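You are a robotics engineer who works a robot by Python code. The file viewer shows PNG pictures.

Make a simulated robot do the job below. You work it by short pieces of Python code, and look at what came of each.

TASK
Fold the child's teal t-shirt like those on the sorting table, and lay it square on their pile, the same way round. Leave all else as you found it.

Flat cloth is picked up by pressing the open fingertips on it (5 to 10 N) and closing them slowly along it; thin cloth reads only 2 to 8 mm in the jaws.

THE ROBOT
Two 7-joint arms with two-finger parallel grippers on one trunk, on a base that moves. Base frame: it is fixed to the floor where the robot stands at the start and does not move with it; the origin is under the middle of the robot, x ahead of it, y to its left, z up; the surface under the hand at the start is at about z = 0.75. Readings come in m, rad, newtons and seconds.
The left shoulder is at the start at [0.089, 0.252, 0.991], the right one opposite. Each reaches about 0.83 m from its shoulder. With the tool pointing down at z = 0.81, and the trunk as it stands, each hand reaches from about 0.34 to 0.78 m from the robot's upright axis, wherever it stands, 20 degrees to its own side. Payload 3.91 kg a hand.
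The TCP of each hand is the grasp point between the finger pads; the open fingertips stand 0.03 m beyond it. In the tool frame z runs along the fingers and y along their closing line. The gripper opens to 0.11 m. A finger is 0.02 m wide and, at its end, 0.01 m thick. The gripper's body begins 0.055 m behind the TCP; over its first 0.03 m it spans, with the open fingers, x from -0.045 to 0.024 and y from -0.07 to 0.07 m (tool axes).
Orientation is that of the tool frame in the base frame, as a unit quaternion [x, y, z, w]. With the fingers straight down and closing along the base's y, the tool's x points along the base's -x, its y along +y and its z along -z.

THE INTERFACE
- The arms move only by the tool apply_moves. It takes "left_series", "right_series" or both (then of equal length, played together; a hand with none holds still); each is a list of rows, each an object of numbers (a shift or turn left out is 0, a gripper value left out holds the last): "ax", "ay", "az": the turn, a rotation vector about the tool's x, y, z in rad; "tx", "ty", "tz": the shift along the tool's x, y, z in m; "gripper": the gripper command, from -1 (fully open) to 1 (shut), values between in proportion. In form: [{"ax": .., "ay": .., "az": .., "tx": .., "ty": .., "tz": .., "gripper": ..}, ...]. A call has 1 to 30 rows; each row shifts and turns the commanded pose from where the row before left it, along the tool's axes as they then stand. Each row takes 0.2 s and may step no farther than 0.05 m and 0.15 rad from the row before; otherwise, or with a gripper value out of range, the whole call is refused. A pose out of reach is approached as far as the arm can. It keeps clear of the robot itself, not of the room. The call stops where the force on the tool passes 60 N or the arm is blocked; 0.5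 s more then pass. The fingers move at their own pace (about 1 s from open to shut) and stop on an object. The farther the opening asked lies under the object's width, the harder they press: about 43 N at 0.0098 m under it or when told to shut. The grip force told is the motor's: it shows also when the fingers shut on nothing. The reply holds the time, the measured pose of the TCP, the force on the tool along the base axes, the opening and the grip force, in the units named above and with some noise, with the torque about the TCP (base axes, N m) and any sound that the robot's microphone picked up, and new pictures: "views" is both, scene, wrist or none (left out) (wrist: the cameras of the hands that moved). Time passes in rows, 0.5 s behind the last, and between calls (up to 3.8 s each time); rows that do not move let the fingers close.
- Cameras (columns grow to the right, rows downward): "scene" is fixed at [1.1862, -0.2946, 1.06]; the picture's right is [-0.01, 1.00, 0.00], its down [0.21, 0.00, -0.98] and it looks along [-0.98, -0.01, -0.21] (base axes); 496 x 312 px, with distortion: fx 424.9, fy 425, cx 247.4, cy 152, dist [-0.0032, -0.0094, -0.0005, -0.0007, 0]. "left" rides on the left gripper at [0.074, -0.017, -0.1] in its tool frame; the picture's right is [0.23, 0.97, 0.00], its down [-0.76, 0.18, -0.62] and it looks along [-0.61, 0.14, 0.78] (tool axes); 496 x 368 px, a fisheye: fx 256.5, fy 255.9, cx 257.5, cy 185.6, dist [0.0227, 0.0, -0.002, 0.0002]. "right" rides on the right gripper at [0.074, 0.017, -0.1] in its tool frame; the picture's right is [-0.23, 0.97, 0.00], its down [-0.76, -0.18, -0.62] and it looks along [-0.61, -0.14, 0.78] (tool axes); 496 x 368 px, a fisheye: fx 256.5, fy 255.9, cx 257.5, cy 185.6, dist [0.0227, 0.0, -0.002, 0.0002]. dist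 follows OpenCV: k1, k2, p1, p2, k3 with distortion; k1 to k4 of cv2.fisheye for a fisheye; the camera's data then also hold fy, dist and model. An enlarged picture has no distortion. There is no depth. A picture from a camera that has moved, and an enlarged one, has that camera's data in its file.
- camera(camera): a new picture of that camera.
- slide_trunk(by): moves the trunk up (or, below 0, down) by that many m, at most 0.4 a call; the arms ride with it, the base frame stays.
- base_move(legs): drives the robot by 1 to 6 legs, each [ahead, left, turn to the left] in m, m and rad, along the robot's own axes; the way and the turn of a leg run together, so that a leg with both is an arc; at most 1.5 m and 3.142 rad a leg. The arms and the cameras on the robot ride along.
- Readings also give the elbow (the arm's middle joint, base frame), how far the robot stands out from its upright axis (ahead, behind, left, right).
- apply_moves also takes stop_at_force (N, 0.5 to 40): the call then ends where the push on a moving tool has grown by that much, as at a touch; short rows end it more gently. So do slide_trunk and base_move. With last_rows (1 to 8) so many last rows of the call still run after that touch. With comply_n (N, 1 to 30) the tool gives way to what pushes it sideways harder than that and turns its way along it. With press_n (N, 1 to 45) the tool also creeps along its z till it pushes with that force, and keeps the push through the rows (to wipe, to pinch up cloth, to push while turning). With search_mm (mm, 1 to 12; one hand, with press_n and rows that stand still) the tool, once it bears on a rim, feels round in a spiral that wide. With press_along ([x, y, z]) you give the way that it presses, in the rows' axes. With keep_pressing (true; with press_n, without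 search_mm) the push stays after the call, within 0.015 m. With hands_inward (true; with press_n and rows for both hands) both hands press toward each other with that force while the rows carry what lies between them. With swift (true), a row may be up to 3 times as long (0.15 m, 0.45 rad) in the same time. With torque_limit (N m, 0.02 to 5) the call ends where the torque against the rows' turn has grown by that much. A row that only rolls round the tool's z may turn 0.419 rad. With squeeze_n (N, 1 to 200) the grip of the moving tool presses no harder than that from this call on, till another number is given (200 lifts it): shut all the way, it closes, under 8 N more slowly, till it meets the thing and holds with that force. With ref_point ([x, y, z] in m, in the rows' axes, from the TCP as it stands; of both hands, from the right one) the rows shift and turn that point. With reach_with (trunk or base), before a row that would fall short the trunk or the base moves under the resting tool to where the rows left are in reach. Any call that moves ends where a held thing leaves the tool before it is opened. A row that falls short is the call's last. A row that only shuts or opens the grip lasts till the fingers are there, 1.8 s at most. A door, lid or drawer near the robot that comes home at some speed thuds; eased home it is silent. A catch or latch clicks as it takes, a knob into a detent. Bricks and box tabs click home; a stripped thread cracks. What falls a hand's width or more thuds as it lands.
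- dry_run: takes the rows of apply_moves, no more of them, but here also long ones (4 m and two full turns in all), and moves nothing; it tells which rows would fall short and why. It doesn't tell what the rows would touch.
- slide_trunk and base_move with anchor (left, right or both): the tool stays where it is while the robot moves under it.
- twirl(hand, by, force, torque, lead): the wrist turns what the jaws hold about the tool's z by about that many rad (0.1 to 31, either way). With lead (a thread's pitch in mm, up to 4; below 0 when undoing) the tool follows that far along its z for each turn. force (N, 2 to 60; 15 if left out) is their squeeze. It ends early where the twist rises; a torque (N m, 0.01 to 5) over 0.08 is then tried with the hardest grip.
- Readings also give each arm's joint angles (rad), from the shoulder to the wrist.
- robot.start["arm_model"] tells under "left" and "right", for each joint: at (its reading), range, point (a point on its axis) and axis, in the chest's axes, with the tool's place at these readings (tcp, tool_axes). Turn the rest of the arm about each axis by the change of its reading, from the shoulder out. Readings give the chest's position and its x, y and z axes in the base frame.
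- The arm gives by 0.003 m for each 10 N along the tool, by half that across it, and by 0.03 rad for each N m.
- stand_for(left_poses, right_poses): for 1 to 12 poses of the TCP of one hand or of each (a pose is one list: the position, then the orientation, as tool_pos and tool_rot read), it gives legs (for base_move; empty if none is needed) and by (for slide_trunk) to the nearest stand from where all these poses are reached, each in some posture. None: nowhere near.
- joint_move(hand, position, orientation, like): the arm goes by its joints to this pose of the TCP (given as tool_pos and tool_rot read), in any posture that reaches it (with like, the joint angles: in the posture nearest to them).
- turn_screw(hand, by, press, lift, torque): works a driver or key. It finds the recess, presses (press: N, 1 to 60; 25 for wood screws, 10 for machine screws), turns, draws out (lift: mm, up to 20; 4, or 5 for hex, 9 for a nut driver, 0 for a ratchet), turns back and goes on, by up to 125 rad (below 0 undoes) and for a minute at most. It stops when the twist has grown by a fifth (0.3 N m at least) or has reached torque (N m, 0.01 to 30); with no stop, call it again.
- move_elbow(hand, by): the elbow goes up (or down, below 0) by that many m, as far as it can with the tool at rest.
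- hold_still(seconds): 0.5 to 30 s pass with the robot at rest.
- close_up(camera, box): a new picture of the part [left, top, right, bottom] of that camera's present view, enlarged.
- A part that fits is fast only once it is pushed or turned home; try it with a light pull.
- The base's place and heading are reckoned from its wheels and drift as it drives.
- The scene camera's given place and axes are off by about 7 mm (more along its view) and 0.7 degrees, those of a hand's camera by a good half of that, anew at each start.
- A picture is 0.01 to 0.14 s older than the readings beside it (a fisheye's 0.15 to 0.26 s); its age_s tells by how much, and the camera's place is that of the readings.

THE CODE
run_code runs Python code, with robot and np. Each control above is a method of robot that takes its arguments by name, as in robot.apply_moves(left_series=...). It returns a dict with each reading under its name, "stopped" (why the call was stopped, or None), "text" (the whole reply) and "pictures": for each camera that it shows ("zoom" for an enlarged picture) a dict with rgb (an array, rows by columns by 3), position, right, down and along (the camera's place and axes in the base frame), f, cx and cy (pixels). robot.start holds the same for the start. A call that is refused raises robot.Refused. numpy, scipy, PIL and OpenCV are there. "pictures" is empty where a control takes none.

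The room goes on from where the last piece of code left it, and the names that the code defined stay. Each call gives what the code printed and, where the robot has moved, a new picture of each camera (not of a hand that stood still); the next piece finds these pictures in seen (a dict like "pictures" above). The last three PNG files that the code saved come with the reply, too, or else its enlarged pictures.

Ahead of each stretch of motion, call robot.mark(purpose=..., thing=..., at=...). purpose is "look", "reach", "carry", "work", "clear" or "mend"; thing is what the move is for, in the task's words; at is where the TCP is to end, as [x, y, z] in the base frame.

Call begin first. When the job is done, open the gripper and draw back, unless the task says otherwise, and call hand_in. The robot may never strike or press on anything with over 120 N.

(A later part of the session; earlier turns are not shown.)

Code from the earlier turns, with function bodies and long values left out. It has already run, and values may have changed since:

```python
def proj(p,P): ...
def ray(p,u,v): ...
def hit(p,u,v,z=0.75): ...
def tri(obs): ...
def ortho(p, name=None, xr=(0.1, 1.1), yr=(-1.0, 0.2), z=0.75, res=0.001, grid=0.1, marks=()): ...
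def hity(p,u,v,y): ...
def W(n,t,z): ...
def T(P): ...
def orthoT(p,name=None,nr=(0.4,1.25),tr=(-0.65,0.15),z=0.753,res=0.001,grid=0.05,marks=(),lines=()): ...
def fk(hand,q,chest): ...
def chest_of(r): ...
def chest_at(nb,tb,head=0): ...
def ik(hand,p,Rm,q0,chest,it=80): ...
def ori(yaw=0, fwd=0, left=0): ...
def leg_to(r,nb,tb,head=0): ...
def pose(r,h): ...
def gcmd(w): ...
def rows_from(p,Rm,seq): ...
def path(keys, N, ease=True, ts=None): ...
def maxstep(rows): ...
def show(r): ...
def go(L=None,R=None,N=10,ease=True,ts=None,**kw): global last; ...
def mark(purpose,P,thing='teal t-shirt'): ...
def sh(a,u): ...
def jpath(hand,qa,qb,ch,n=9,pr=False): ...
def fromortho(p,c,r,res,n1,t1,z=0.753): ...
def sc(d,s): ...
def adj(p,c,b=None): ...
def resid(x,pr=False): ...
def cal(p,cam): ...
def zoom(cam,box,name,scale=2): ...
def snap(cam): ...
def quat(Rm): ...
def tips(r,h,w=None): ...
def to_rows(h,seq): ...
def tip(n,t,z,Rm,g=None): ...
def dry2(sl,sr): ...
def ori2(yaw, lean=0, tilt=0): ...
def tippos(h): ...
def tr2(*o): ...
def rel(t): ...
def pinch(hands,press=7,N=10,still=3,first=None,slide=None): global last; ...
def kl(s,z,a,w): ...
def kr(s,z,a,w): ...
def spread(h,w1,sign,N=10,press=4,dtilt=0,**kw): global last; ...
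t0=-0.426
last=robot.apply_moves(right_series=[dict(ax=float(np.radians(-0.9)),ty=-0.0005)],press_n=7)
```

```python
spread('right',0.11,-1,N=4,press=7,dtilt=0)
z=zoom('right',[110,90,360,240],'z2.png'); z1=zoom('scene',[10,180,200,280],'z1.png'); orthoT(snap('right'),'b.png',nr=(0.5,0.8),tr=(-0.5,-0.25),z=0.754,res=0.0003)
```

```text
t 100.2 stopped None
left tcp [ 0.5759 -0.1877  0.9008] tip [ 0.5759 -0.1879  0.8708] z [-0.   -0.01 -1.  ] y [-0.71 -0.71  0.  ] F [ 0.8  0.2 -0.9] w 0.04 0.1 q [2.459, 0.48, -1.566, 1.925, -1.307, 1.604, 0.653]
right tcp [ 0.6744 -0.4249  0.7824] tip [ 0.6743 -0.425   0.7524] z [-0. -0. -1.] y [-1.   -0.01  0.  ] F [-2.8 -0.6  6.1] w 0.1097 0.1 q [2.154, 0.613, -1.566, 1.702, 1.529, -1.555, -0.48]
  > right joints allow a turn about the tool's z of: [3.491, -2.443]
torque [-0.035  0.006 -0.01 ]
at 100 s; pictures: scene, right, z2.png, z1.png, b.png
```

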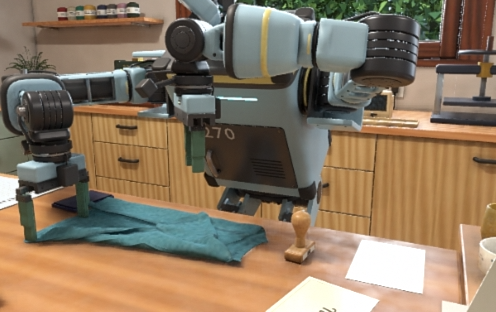

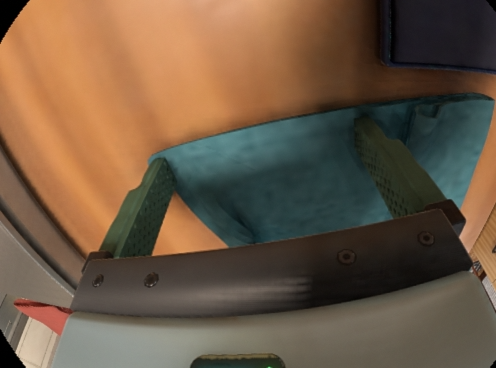

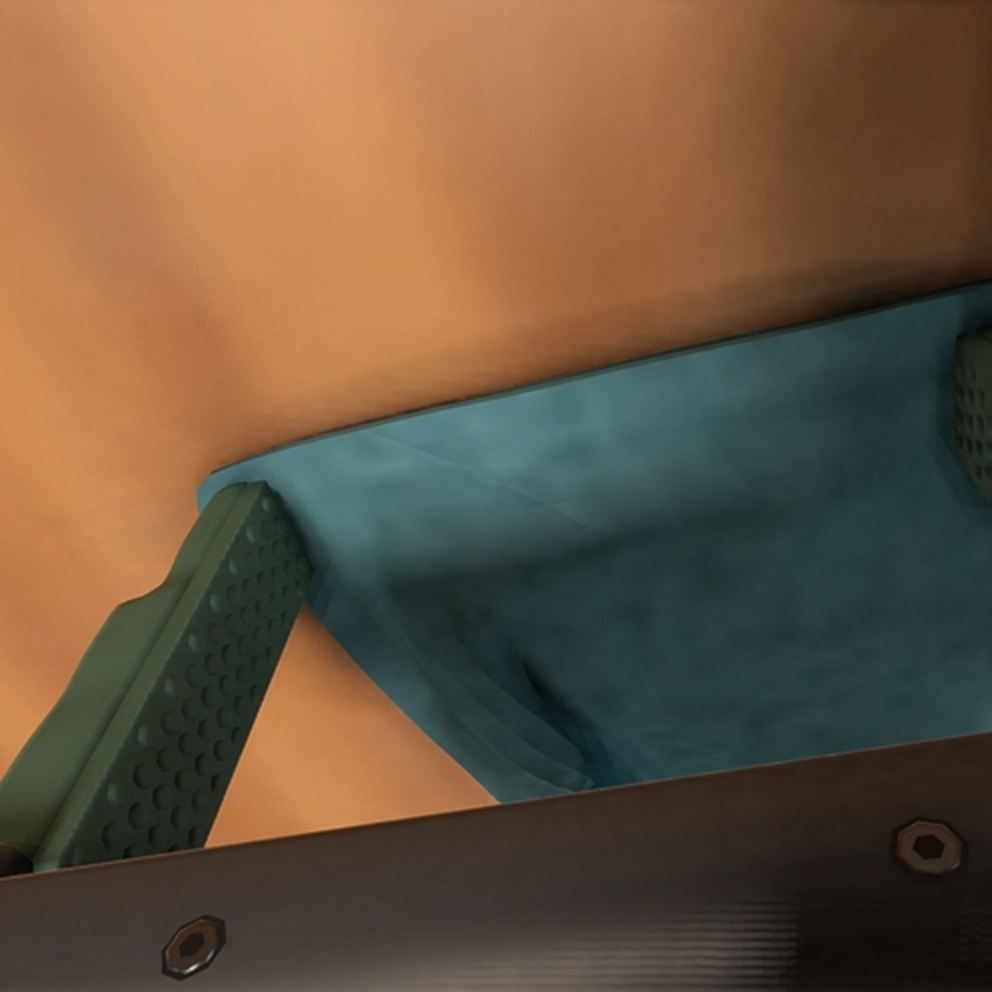

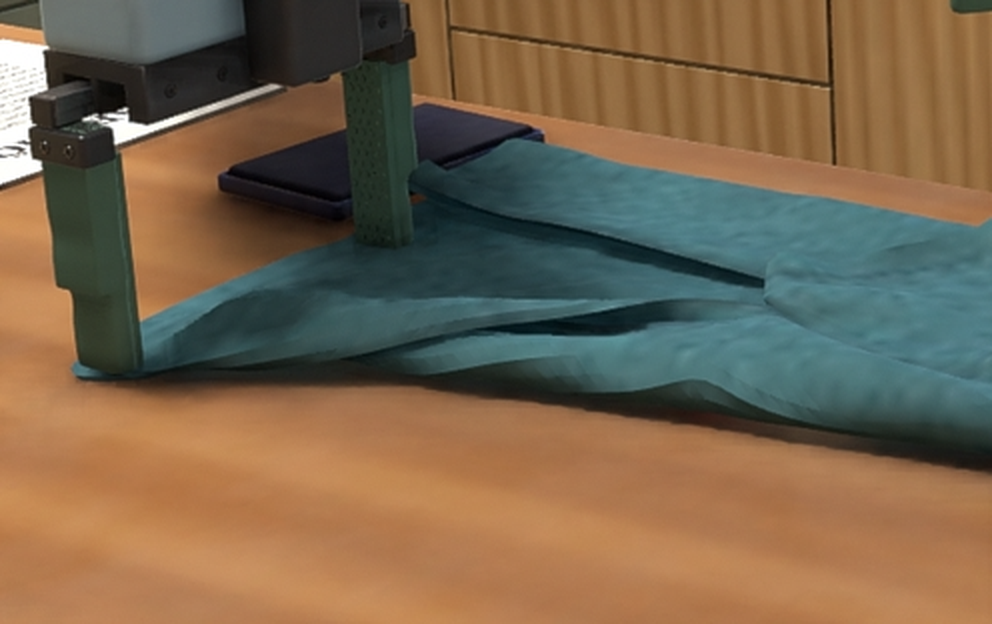

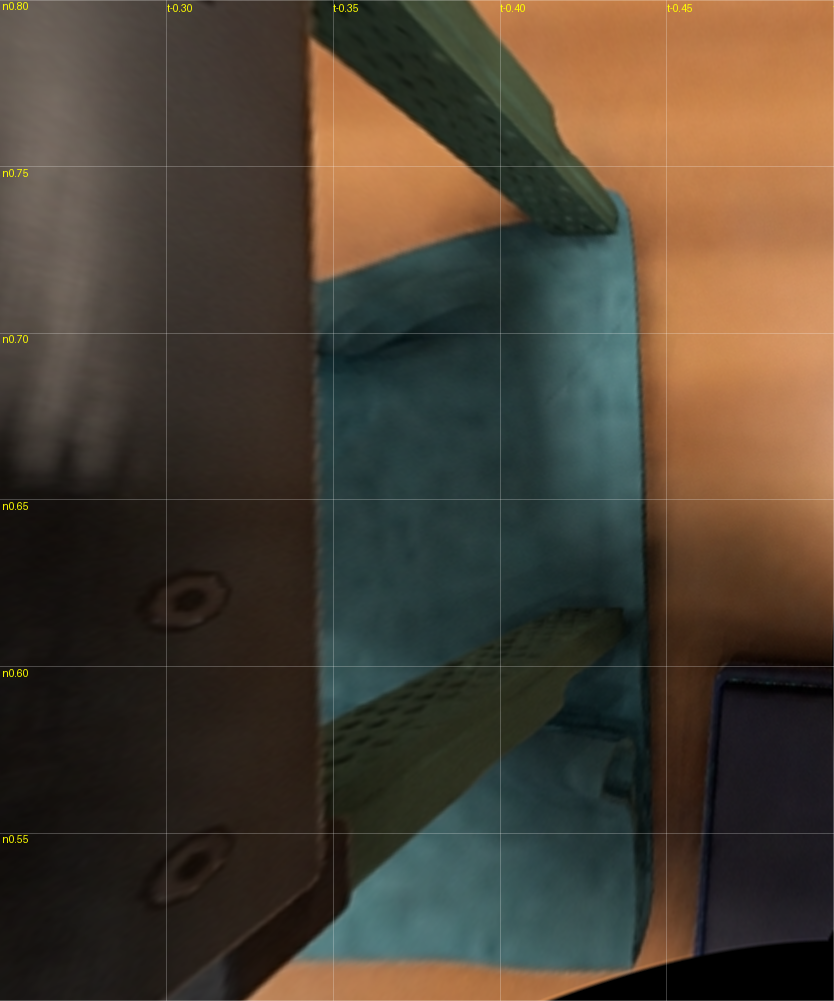

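```python
t0=-0.424
go(R=[tip(0.676,t0,0.770,ori(90),gcmd(0.11)),tip(0.7215,t0,0.770,ori(90),gcmd(0.027)),tip(0.7215,t0,0.757,ori(90),gcmd(0.027))],N=9,ts=[0,2,7,9],ease=False)
z=zoom('right',[170,90,360,210],'z2.png'); orthoT(snap('right'),'b.png',nr=(0.6,0.8),tr=(-0.48,-0.34),z=0.753,res=0.0003,lines=tips(last,'right'))
```

```text
t 102.3 stopped None
left tcp [ 0.5765 -0.1879  0.9005] tip [ 0.5763 -0.188   0.8705] z [-0.01 -0.   -1.  ] y [-0.71 -0.71  0.01] F [-0.1  0.2  0.1] w 0.04 0.0 q [2.459, 0.48, -1.566, 1.925, -1.307, 1.604, 0.653]
right tcp [ 0.72   -0.4252  0.7845] tip [ 0.72   -0.4252  0.7545] z [ 0. -0. -1.] y [-1.  0. -0.] F [-0.3 -0.9 -0.5] w 0.0269 0.1 q [2.147, 0.532, -1.541, 1.491, 1.52, -1.567, -0.602]
  > right joints allow a turn about the tool's z of: [3.491, -2.269]
at 102 s; pictures: scene, right, z2.png, b.png
```

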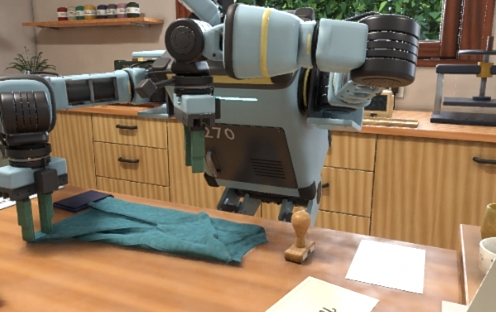

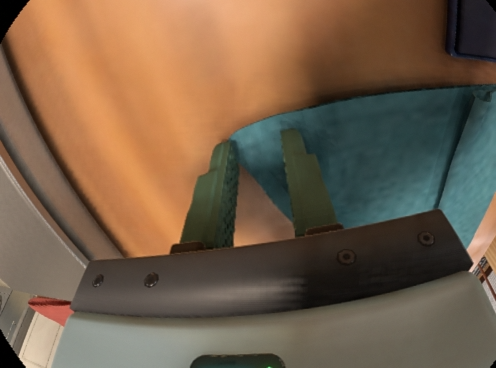

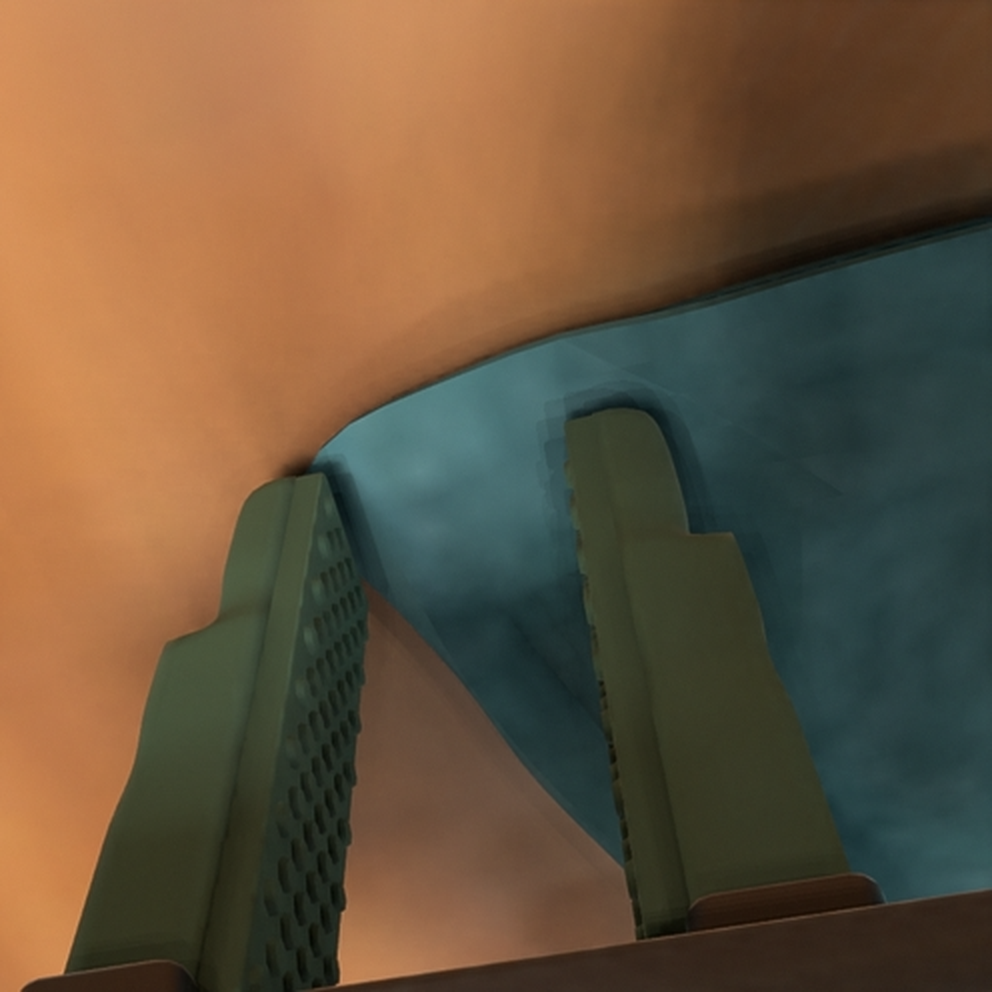

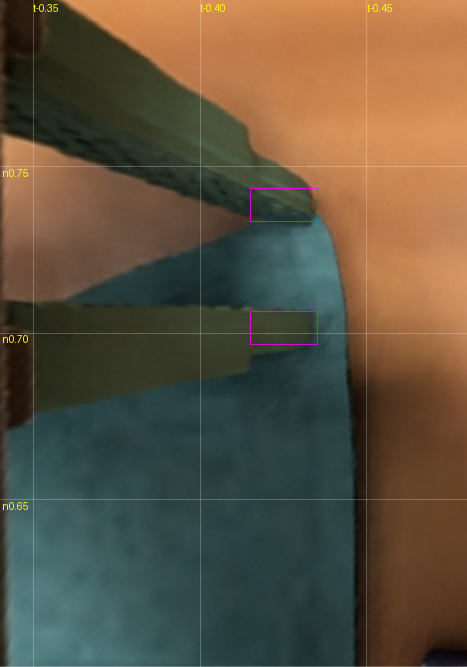

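```python
first={'right':to_rows('right',[tip(0.7168,-0.4255,0.7545,ori(90))[:2],tip(0.7168,-0.4255,0.7525,ori(90))[:2]])}
pinch(['right'],first=first,slide={'right':0.008},N=8)
z=zoom('right',[190,90,330,200],'z2.png'); orthoT(snap('right'),'b.png',nr=(0.5,0.8),tr=(-0.48,-0.3),z=0.753,res=0.0003,lines=tips(last,'right'))
```

```text
t 103.5 stopped None
left tcp [ 0.5762 -0.1876  0.9005] tip [ 0.576  -0.1877  0.8705] z [-0.01 -0.   -1.  ] y [-0.71 -0.71  0.01] F [-0.7  0.4 -0.6] w 0.04 0.1 q [2.459, 0.48, -1.566, 1.925, -1.307, 1.604, 0.653]
right tcp [ 0.7181 -0.4245  0.7827] tip [ 0.7183 -0.4244  0.7527] z [ 0.01  0.   -1.  ] y [-1.    0.   -0.01] F [ 0.9 -0.   5.9] w 0.0268 0.1 q [2.142, 0.538, -1.539, 1.501, 1.515, -1.562, -0.597]
  > right joints allow a turn about the tool's z of: [3.491, -2.269]
t 105.5 stopped None
left tcp [ 0.5762 -0.1877  0.9007] tip [ 0.5761 -0.1879  0.8707] z [-0.   -0.01 -1.  ] y [-0.71 -0.71  0.01] F [-0.2 -0.3  0.8] w 0.04 0.1 q [2.459, 0.48, -1.566, 1.925, -1.307, 1.604, 0.653]
right tcp [ 0.709  -0.4242  0.783 ] tip [ 0.7093 -0.4243  0.753 ] z [ 0.01 -0.01 -1.  ] y [-1.    0.   -0.01] F [ 2.4 -0.3  8. ] w 0.002 29.5 q [2.14, 0.548, -1.539, 1.539, 1.508, -1.569, -0.567]
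  > right joints allow a turn about the tool's z of: [3.491, -2.443]
at 106 s; pictures: scene, right, z2.png, b.png
```

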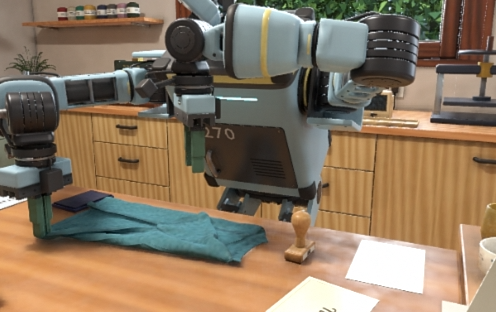

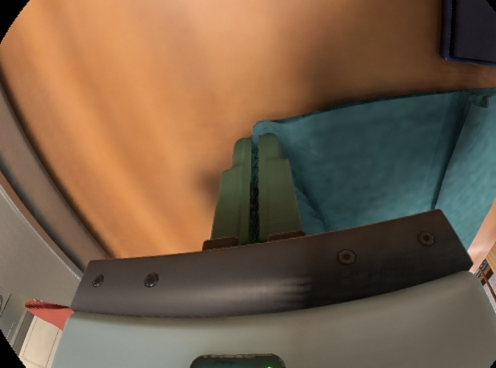

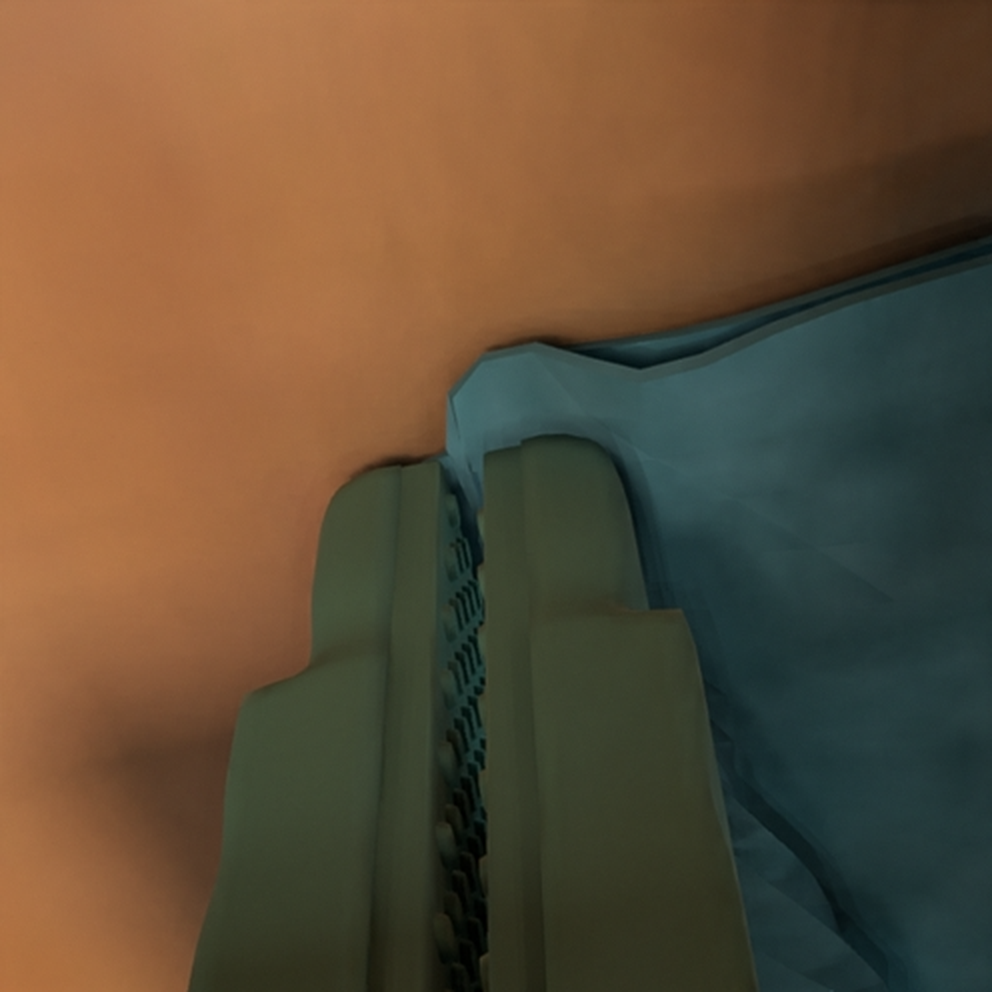

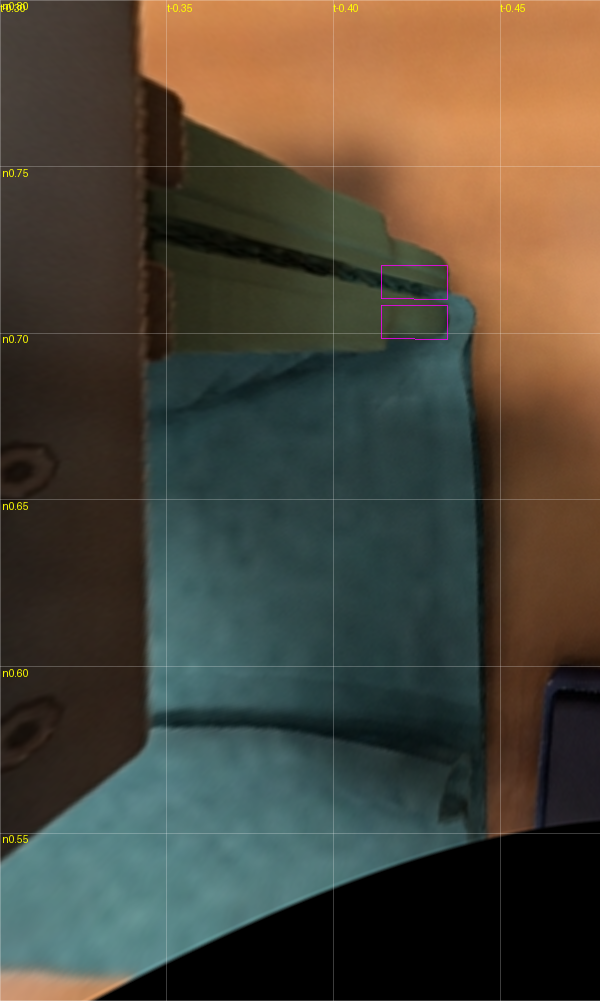

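```python
tr_=tippos('right'); KR=[]
for f in (0.2,0.4,0.6,0.8,1.0):
    a=np.pi*f; c=(1-np.cos(a))/2
    KR.append(tip(tr_[0]+(0.636-tr_[0])*c,tr_[1]-0.005*f,tr_[2]+0.036*np.sin(a)+(0.769-tr_[2])*c,ori2(90,0,38*f)))
mark('work',KR[-1][0])
go(R=KR,N=12,ts=[0,1,2,3,4,5])
z=zoom('right',[170,80,400,230],'z2.png'); z1=zoom('scene',[10,170,290,312],'z1.png'); orthoT(snap('right'),'b.png',nr=(0.48,0.75),tr=(-0.48,-0.25),z=0.755,res=0.0003)
```

```text
t 108.4 stopped None
left tcp [ 0.5765 -0.1877  0.9006] tip [ 0.5763 -0.1879  0.8706] z [-0.01 -0.01 -1.  ] y [-0.71 -0.71  0.01] F [0.1 0.2 0. ] w 0.04 0.1 q [2.461, 0.48, -1.564, 1.925, -1.307, 1.604, 0.653]
right tcp [ 0.6164 -0.4307  0.7882] tip [ 0.6347 -0.4306  0.7644] z [ 0.61  0.01 -0.79] y [-0.79  0.01 -0.61] F [-0.6  0.5 -0.2] w 0.0021 28.9 q [2.094, 0.806, -1.656, 2.351, 0.745, -1.511, 0.037]
  > right joints allow a turn about the tool's z of: [3.84, -3.665]
at 108 s; pictures: scene, right, z2.png, z1.png, b.png
```

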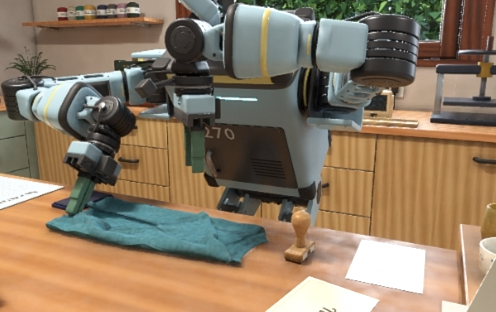

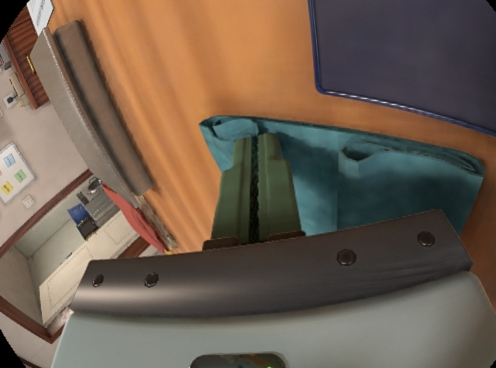

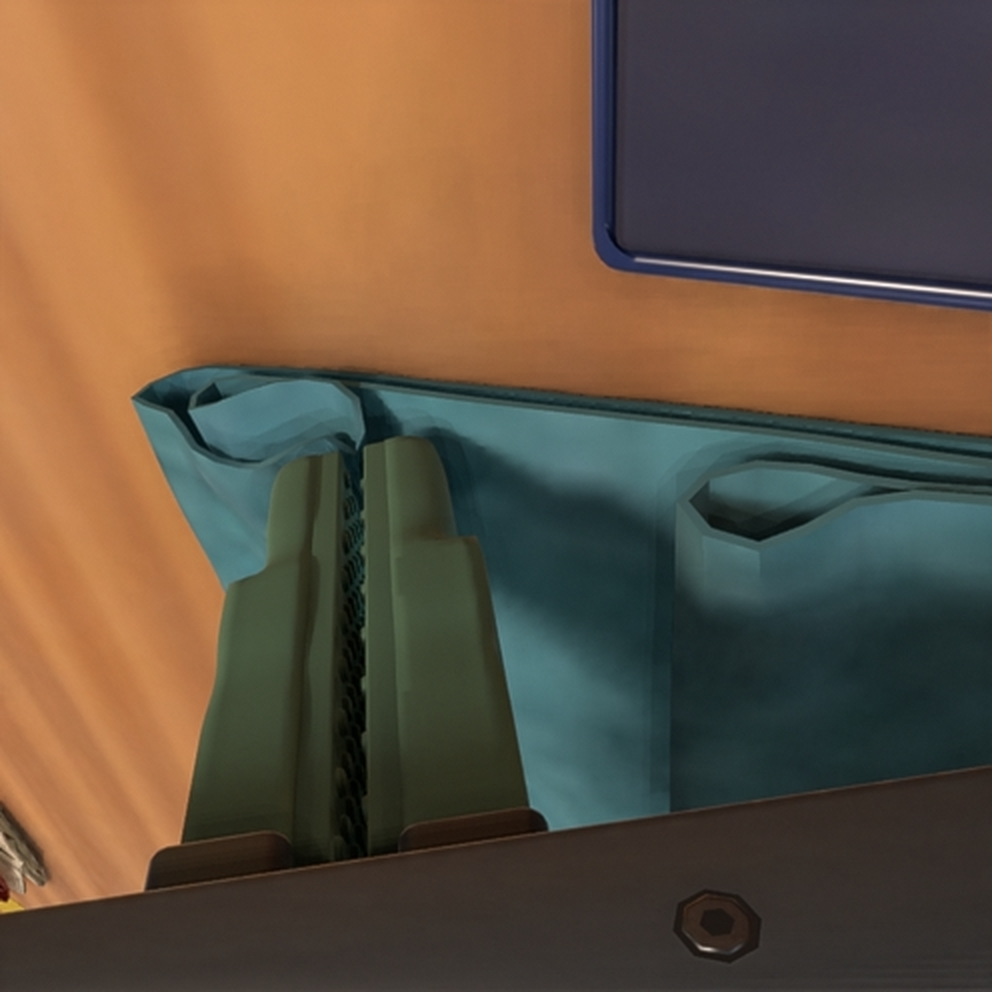

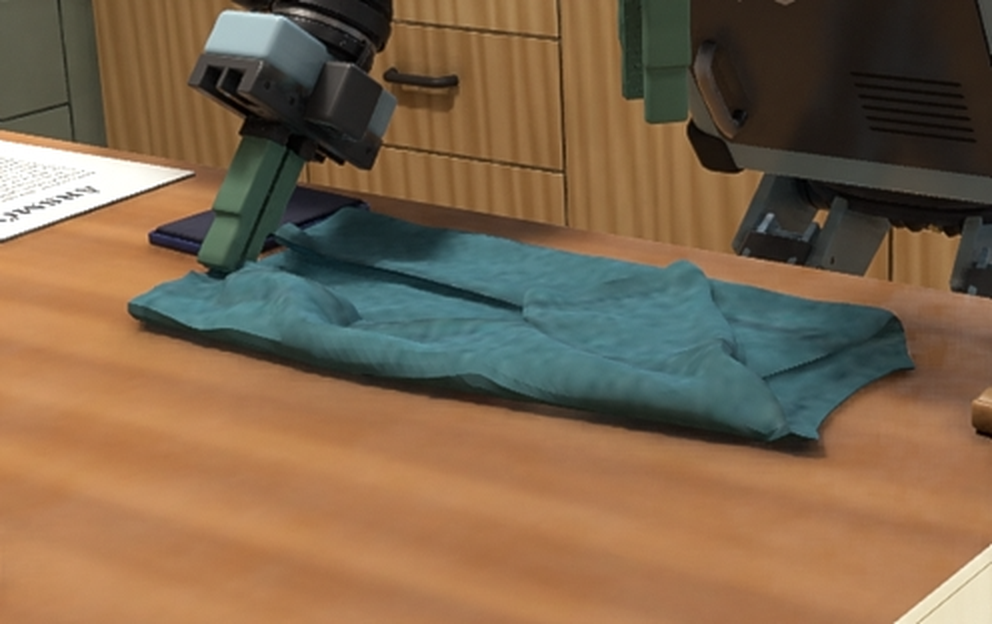

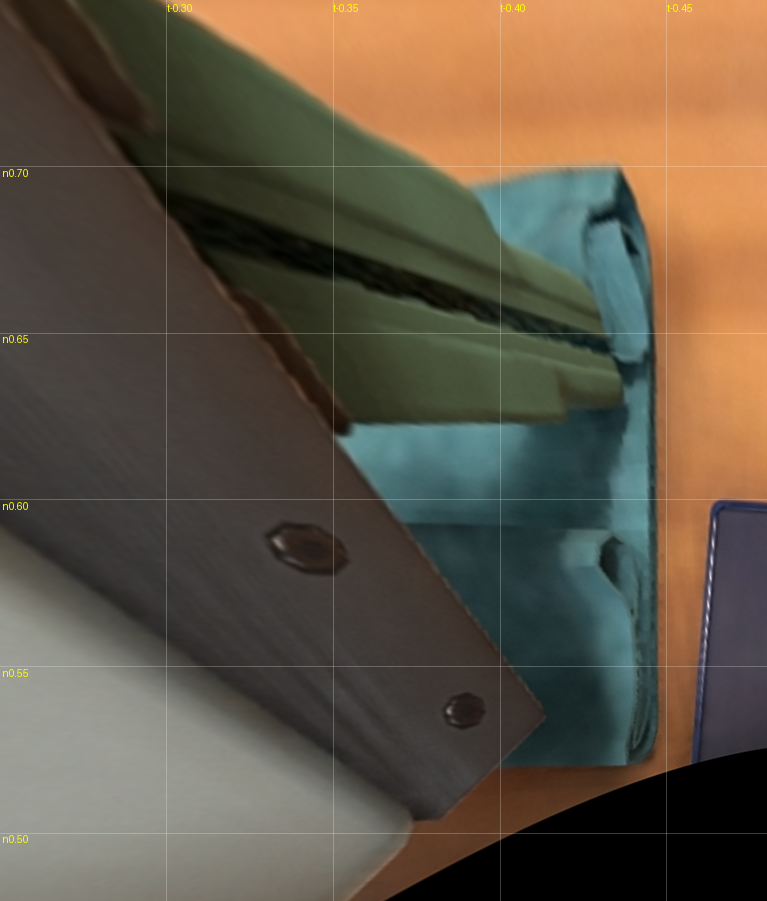

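```python
go(R=[tip(0.617,-0.431,0.767,ori2(90,0,38))],N=3)
orthoT(snap('right'),'a.png',nr=(0.48,0.75),tr=(-0.48,-0.25),z=0.755,res=0.0004)
mark('clear',W(0.6,-0.431,0.86))
go(R=[tip(0.616,-0.431,0.771,ori2(90,0,36),gcmd(0.014)),tip(0.612,-0.431,0.783,ori2(90,0,32),gcmd(0.02)),tip(0.605,-0.431,0.84,ori2(90,0,15),gcmd(0.04))],N=8,ts=[0,2,4,8],ease=False)
z=zoom('right',[190,50,420,230],'z2.png'); z1=zoom('scene',[10,170,290,312],'z1.png'); orthoT(snap('right'),'b.png',nr=(0.48,0.75),tr=(-0.48,-0.2),z=0.756,res=0.0003)
```

```text
t 109.4 stopped None
left tcp [ 0.5766 -0.1877  0.9005] tip [ 0.5764 -0.1878  0.8705] z [-0.01 -0.01 -1.  ] y [-0.71 -0.71  0.01] F [ 0.3  0.1 -0.4] w 0.04 0.0 q [2.461, 0.48, -1.566, 1.925, -1.307, 1.604, 0.653]
right tcp [ 0.5977 -0.431   0.7919] tip [ 0.6162 -0.4312  0.7683] z [ 0.62 -0.01 -0.79] y [-0.79 -0.   -0.62] F [ 0.9  0.1 -0.1] w 0.0021 28.7 q [2.094, 0.801, -1.656, 2.414, 0.738, -1.574, 0.075]
  > right joints allow a turn about the tool's z of: [3.665, -3.665]
t 111.4 stopped None
left tcp [ 0.5765 -0.1877  0.9005] tip [ 0.5763 -0.1879  0.8705] z [-0.01 -0.01 -1.  ] y [-0.71 -0.71  0.01] F [-0.2  0.1 -0.3] w 0.04 0.0 q [2.459, 0.48, -1.566, 1.925, -1.309, 1.604, 0.653]
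right tcp [ 0.5993 -0.4316  0.8703] tip [ 0.6071 -0.4314  0.8413] z [ 0.26  0.01 -0.97] y [-0.97 -0.   -0.26] F [-0.2 -0.5  0. ] w 0.0403 0.0 q [2.274, 0.78, -1.445, 2.18, 1.456, -1.635, -0.178]
  > right joints allow a turn about the tool's z of: [3.142, -2.793]
at 111 s; pictures: scene, right, z2.png, z1.png, b.png
```

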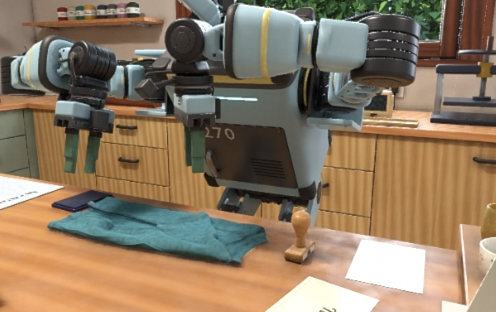

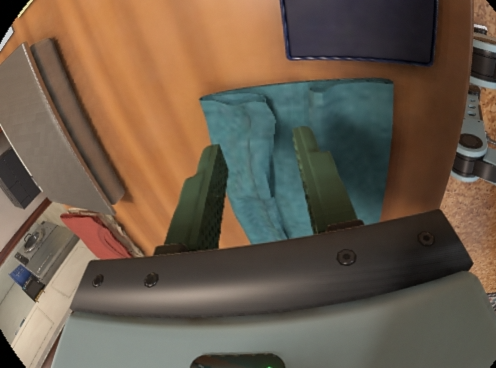

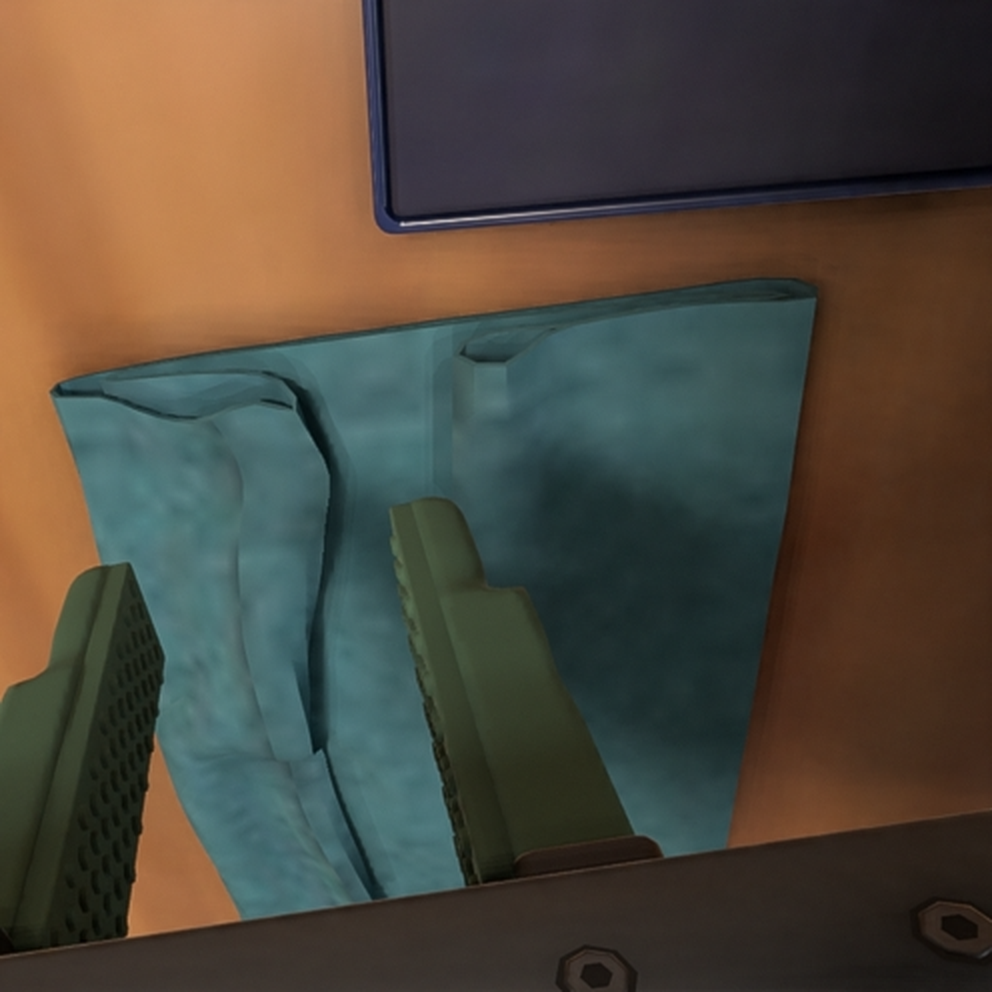

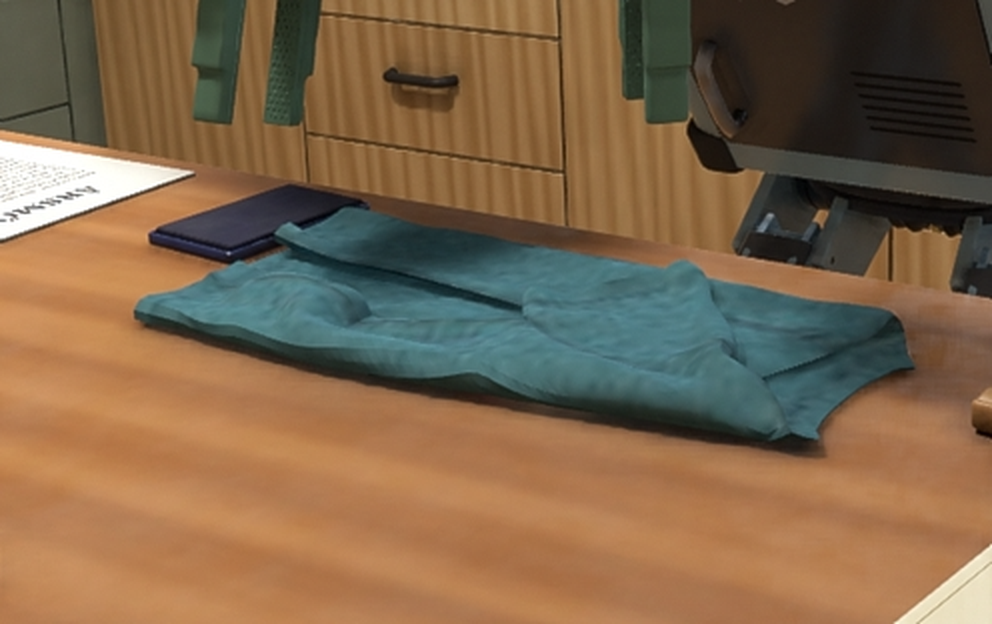

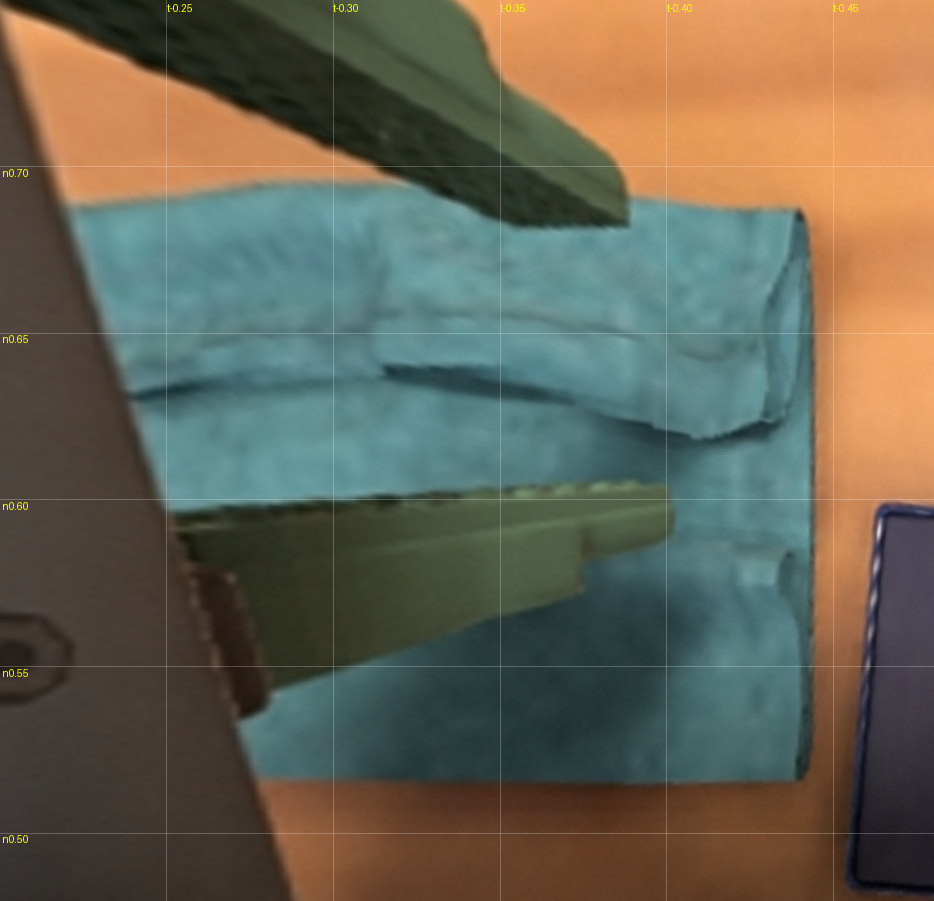

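```python
zl=zoom('left',[100,0,330,190],'z2.png')
orthoT(zl,'a.png',nr=(0.48,0.72),tr=(-0.3,-0.02),z=0.758,res=0.0003)
zc=zoom('scene',[150,200,280,275],'z1.png')
```

```text
at 111 s; pictures: z2.png, a.png, z1.png
```

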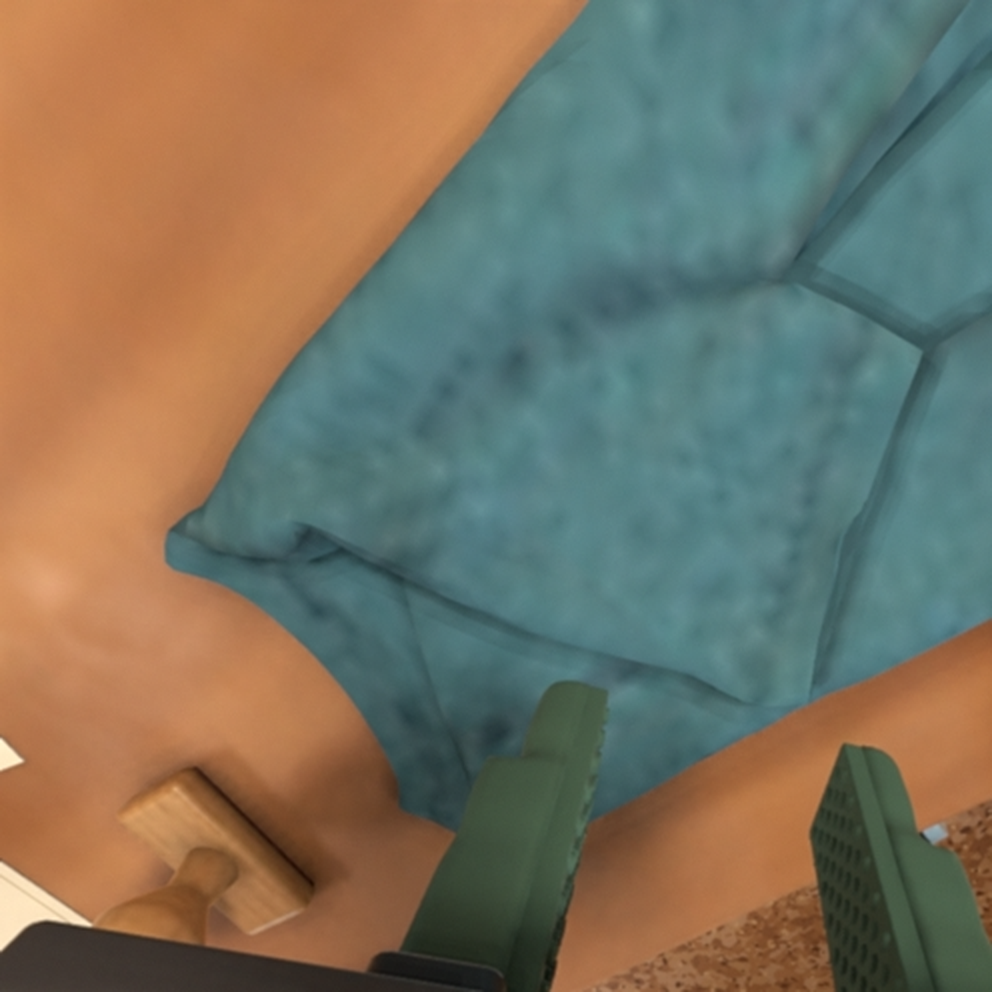

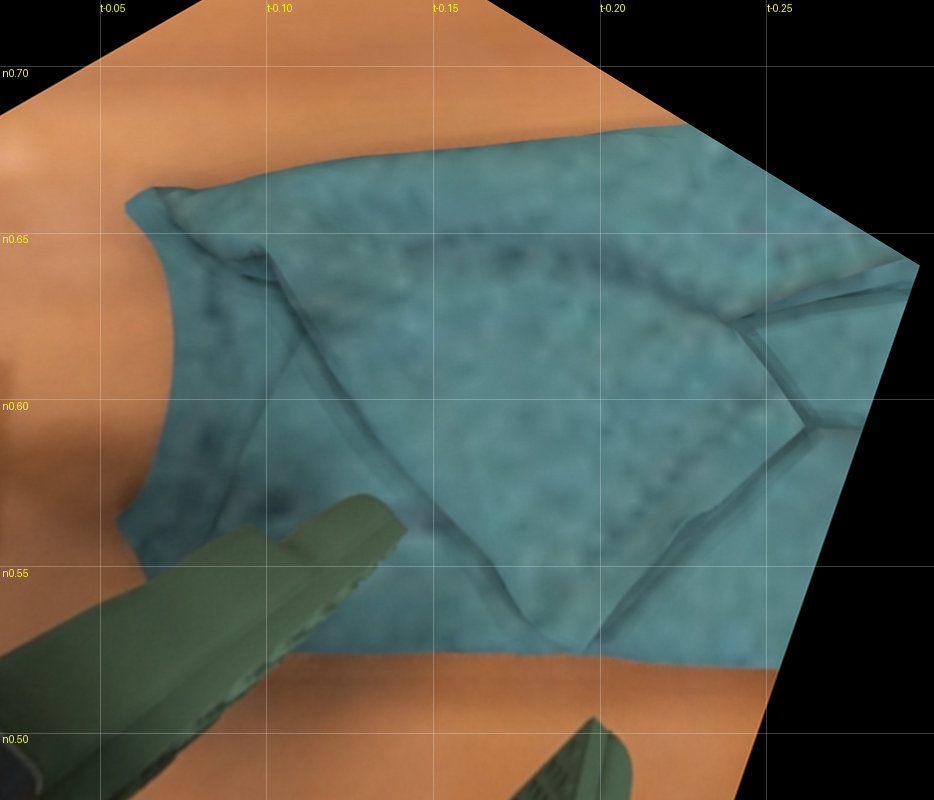

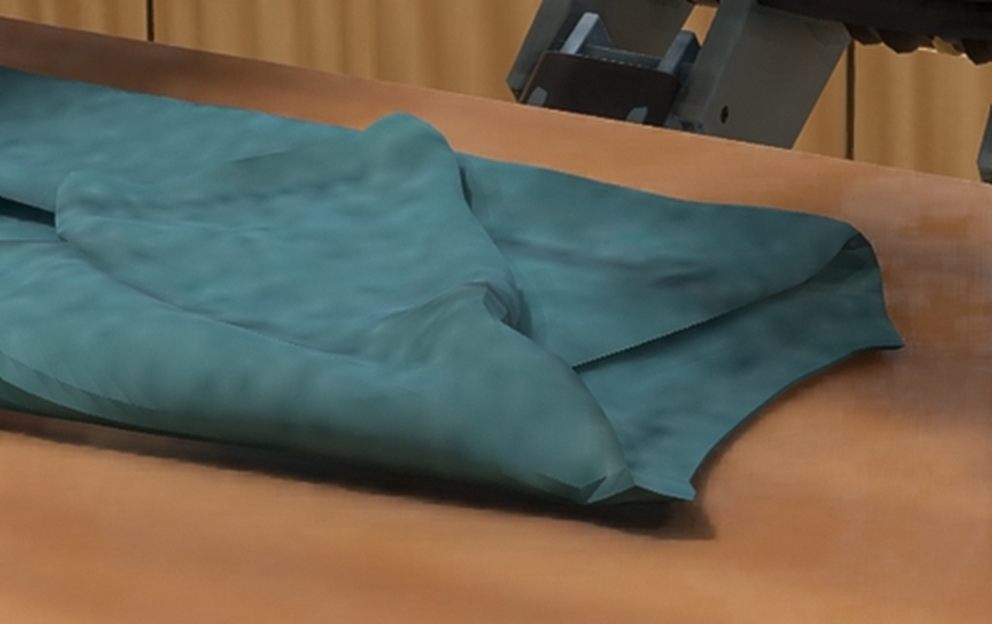

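```python
cL=np.array([0.603,-0.124])
mark('mend',W(*cL,0.786))
go(L=[tip(cL[0]-0.004,cL[1]-0.008,0.80,ori2(98,0,1.5),gcmd(0.05)),tip(*cL,0.760,ori2(93,0,1.5),gcmd(0.05))],N=9,ts=[0,0.7,1])
last=robot.apply_moves(left_series=[dict(tz=0.002),dict(tz=0.001),{},{}],press_n=6); show(last); print(T(last['left_wrist_torque']))
z=zoom('left',[130,40,370,230],'z2.png'); orthoT(snap('left'),'a.png',nr=(0.48,0.72),tr=(-0.25,-0.02),z=0.758,res=0.0003,lines=tips(last,'left'))
```

```text
t 113.6 stopped None
left tcp [ 0.6025 -0.1238  0.7884] tip [ 0.6031 -0.1238  0.7584] z [ 0.02  0.   -1.  ] y [-1.   -0.05 -0.02] F [ 0.6 -1.3  0.2] w 0.0503 0.0 q [2.253, 0.656, -1.669, 1.981, -1.583, 1.487, -0.208]
right tcp [ 0.5995 -0.4315  0.8704] tip [ 0.6074 -0.4314  0.8415] z [ 0.26  0.01 -0.96] y [-0.97 -0.   -0.26] F [ 0.3 -0.5 -0.8] w 0.0403 0.1 q [2.276, 0.78, -1.445, 2.182, 1.454, -1.635, -0.176]
  > left joints allow a turn about the tool's z of: [2.793, -3.142]
t 114.9 stopped None
left tcp [ 0.603  -0.1239  0.7864] tip [ 0.6038 -0.124   0.7564] z [ 0.03 -0.   -1.  ] y [-1.   -0.05 -0.03] F [-1.   0.9  4.5] w 0.0502 0.0 q [2.246, 0.656, -1.672, 1.981, -1.595, 1.482, -0.206]
right tcp [ 0.5998 -0.4333  0.869 ] tip [ 0.6077 -0.4331  0.84  ] z [ 0.26  0.01 -0.97] y [-0.97 -0.   -0.26] F [ 0.5  0.3 -0.1] w 0.0403 0.0 q [2.274, 0.78, -1.445, 2.182, 1.454, -1.637, -0.175]
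  > left joints allow a turn about the tool's z of: [2.793, -3.142]
[-0.0183412  -0.00797498 -0.02      ]
at 115 s; pictures: scene, left, z2.png, a.png
```

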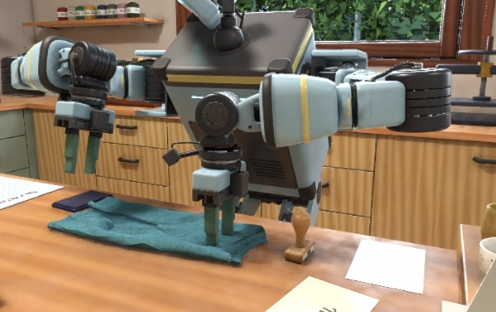

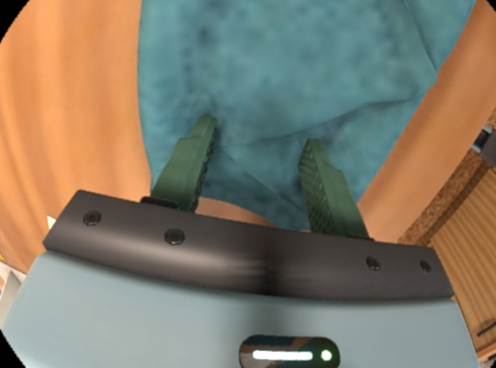

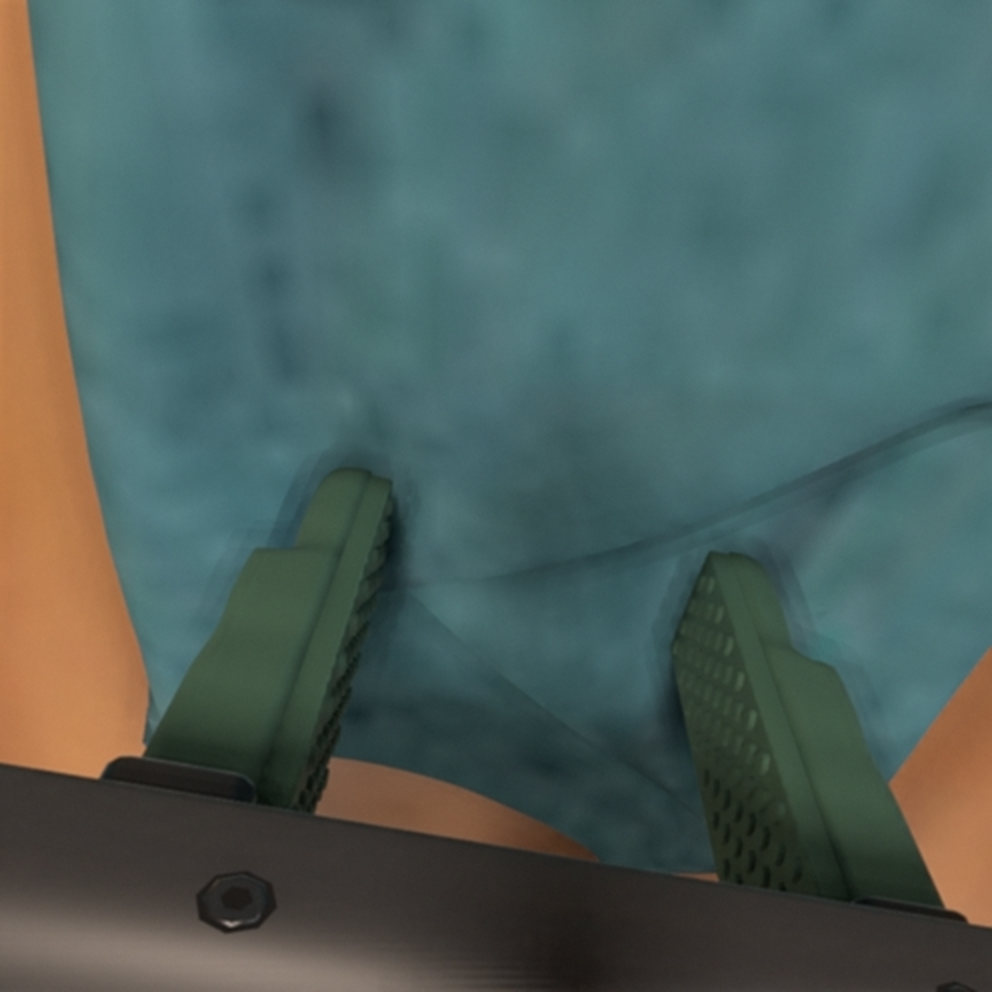

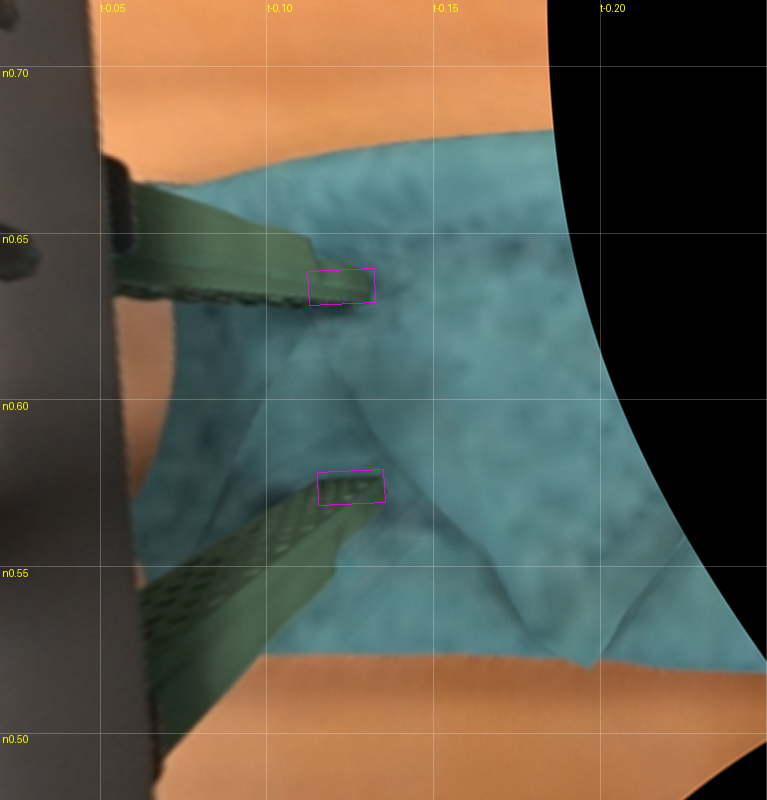

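```python
spread('left',0.08,-1,N=7,press=6,dtilt=-0.3)
z=zoom('left',[90,20,400,230],'z2.png'); orthoT(snap('left'),'a.png',nr=(0.48,0.72),tr=(-0.25,-0.02),z=0.758,res=0.0003,lines=tips(last,'left')); zc=zoom('scene',[150,200,280,275],'z1.png')
```

```text
t 116.6 stopped None
left tcp [ 0.6163 -0.1221  0.7856] tip [ 0.6168 -0.122   0.7556] z [ 0.02  0.   -1.  ] y [-1.   -0.05 -0.02] F [-0.9 -0.6  4.6] w 0.0795 0.0 q [2.241, 0.641, -1.667, 1.92, -1.583, 1.487, -0.251]
right tcp [ 0.5999 -0.4334  0.8691] tip [ 0.6078 -0.4333  0.8402] z [ 0.26  0.01 -0.96] y [-0.97 -0.   -0.26] F [ 0.4  0.5 -0.3] w 0.0403 0.1 q [2.276, 0.78, -1.445, 2.182, 1.454, -1.637, -0.175]
  > left joints allow a turn about the tool's z of: [2.618, -3.142]
torque [-0.027  0.087 -0.01 ]
at 117 s; pictures: scene, left, z2.png, a.png, z1.png
```

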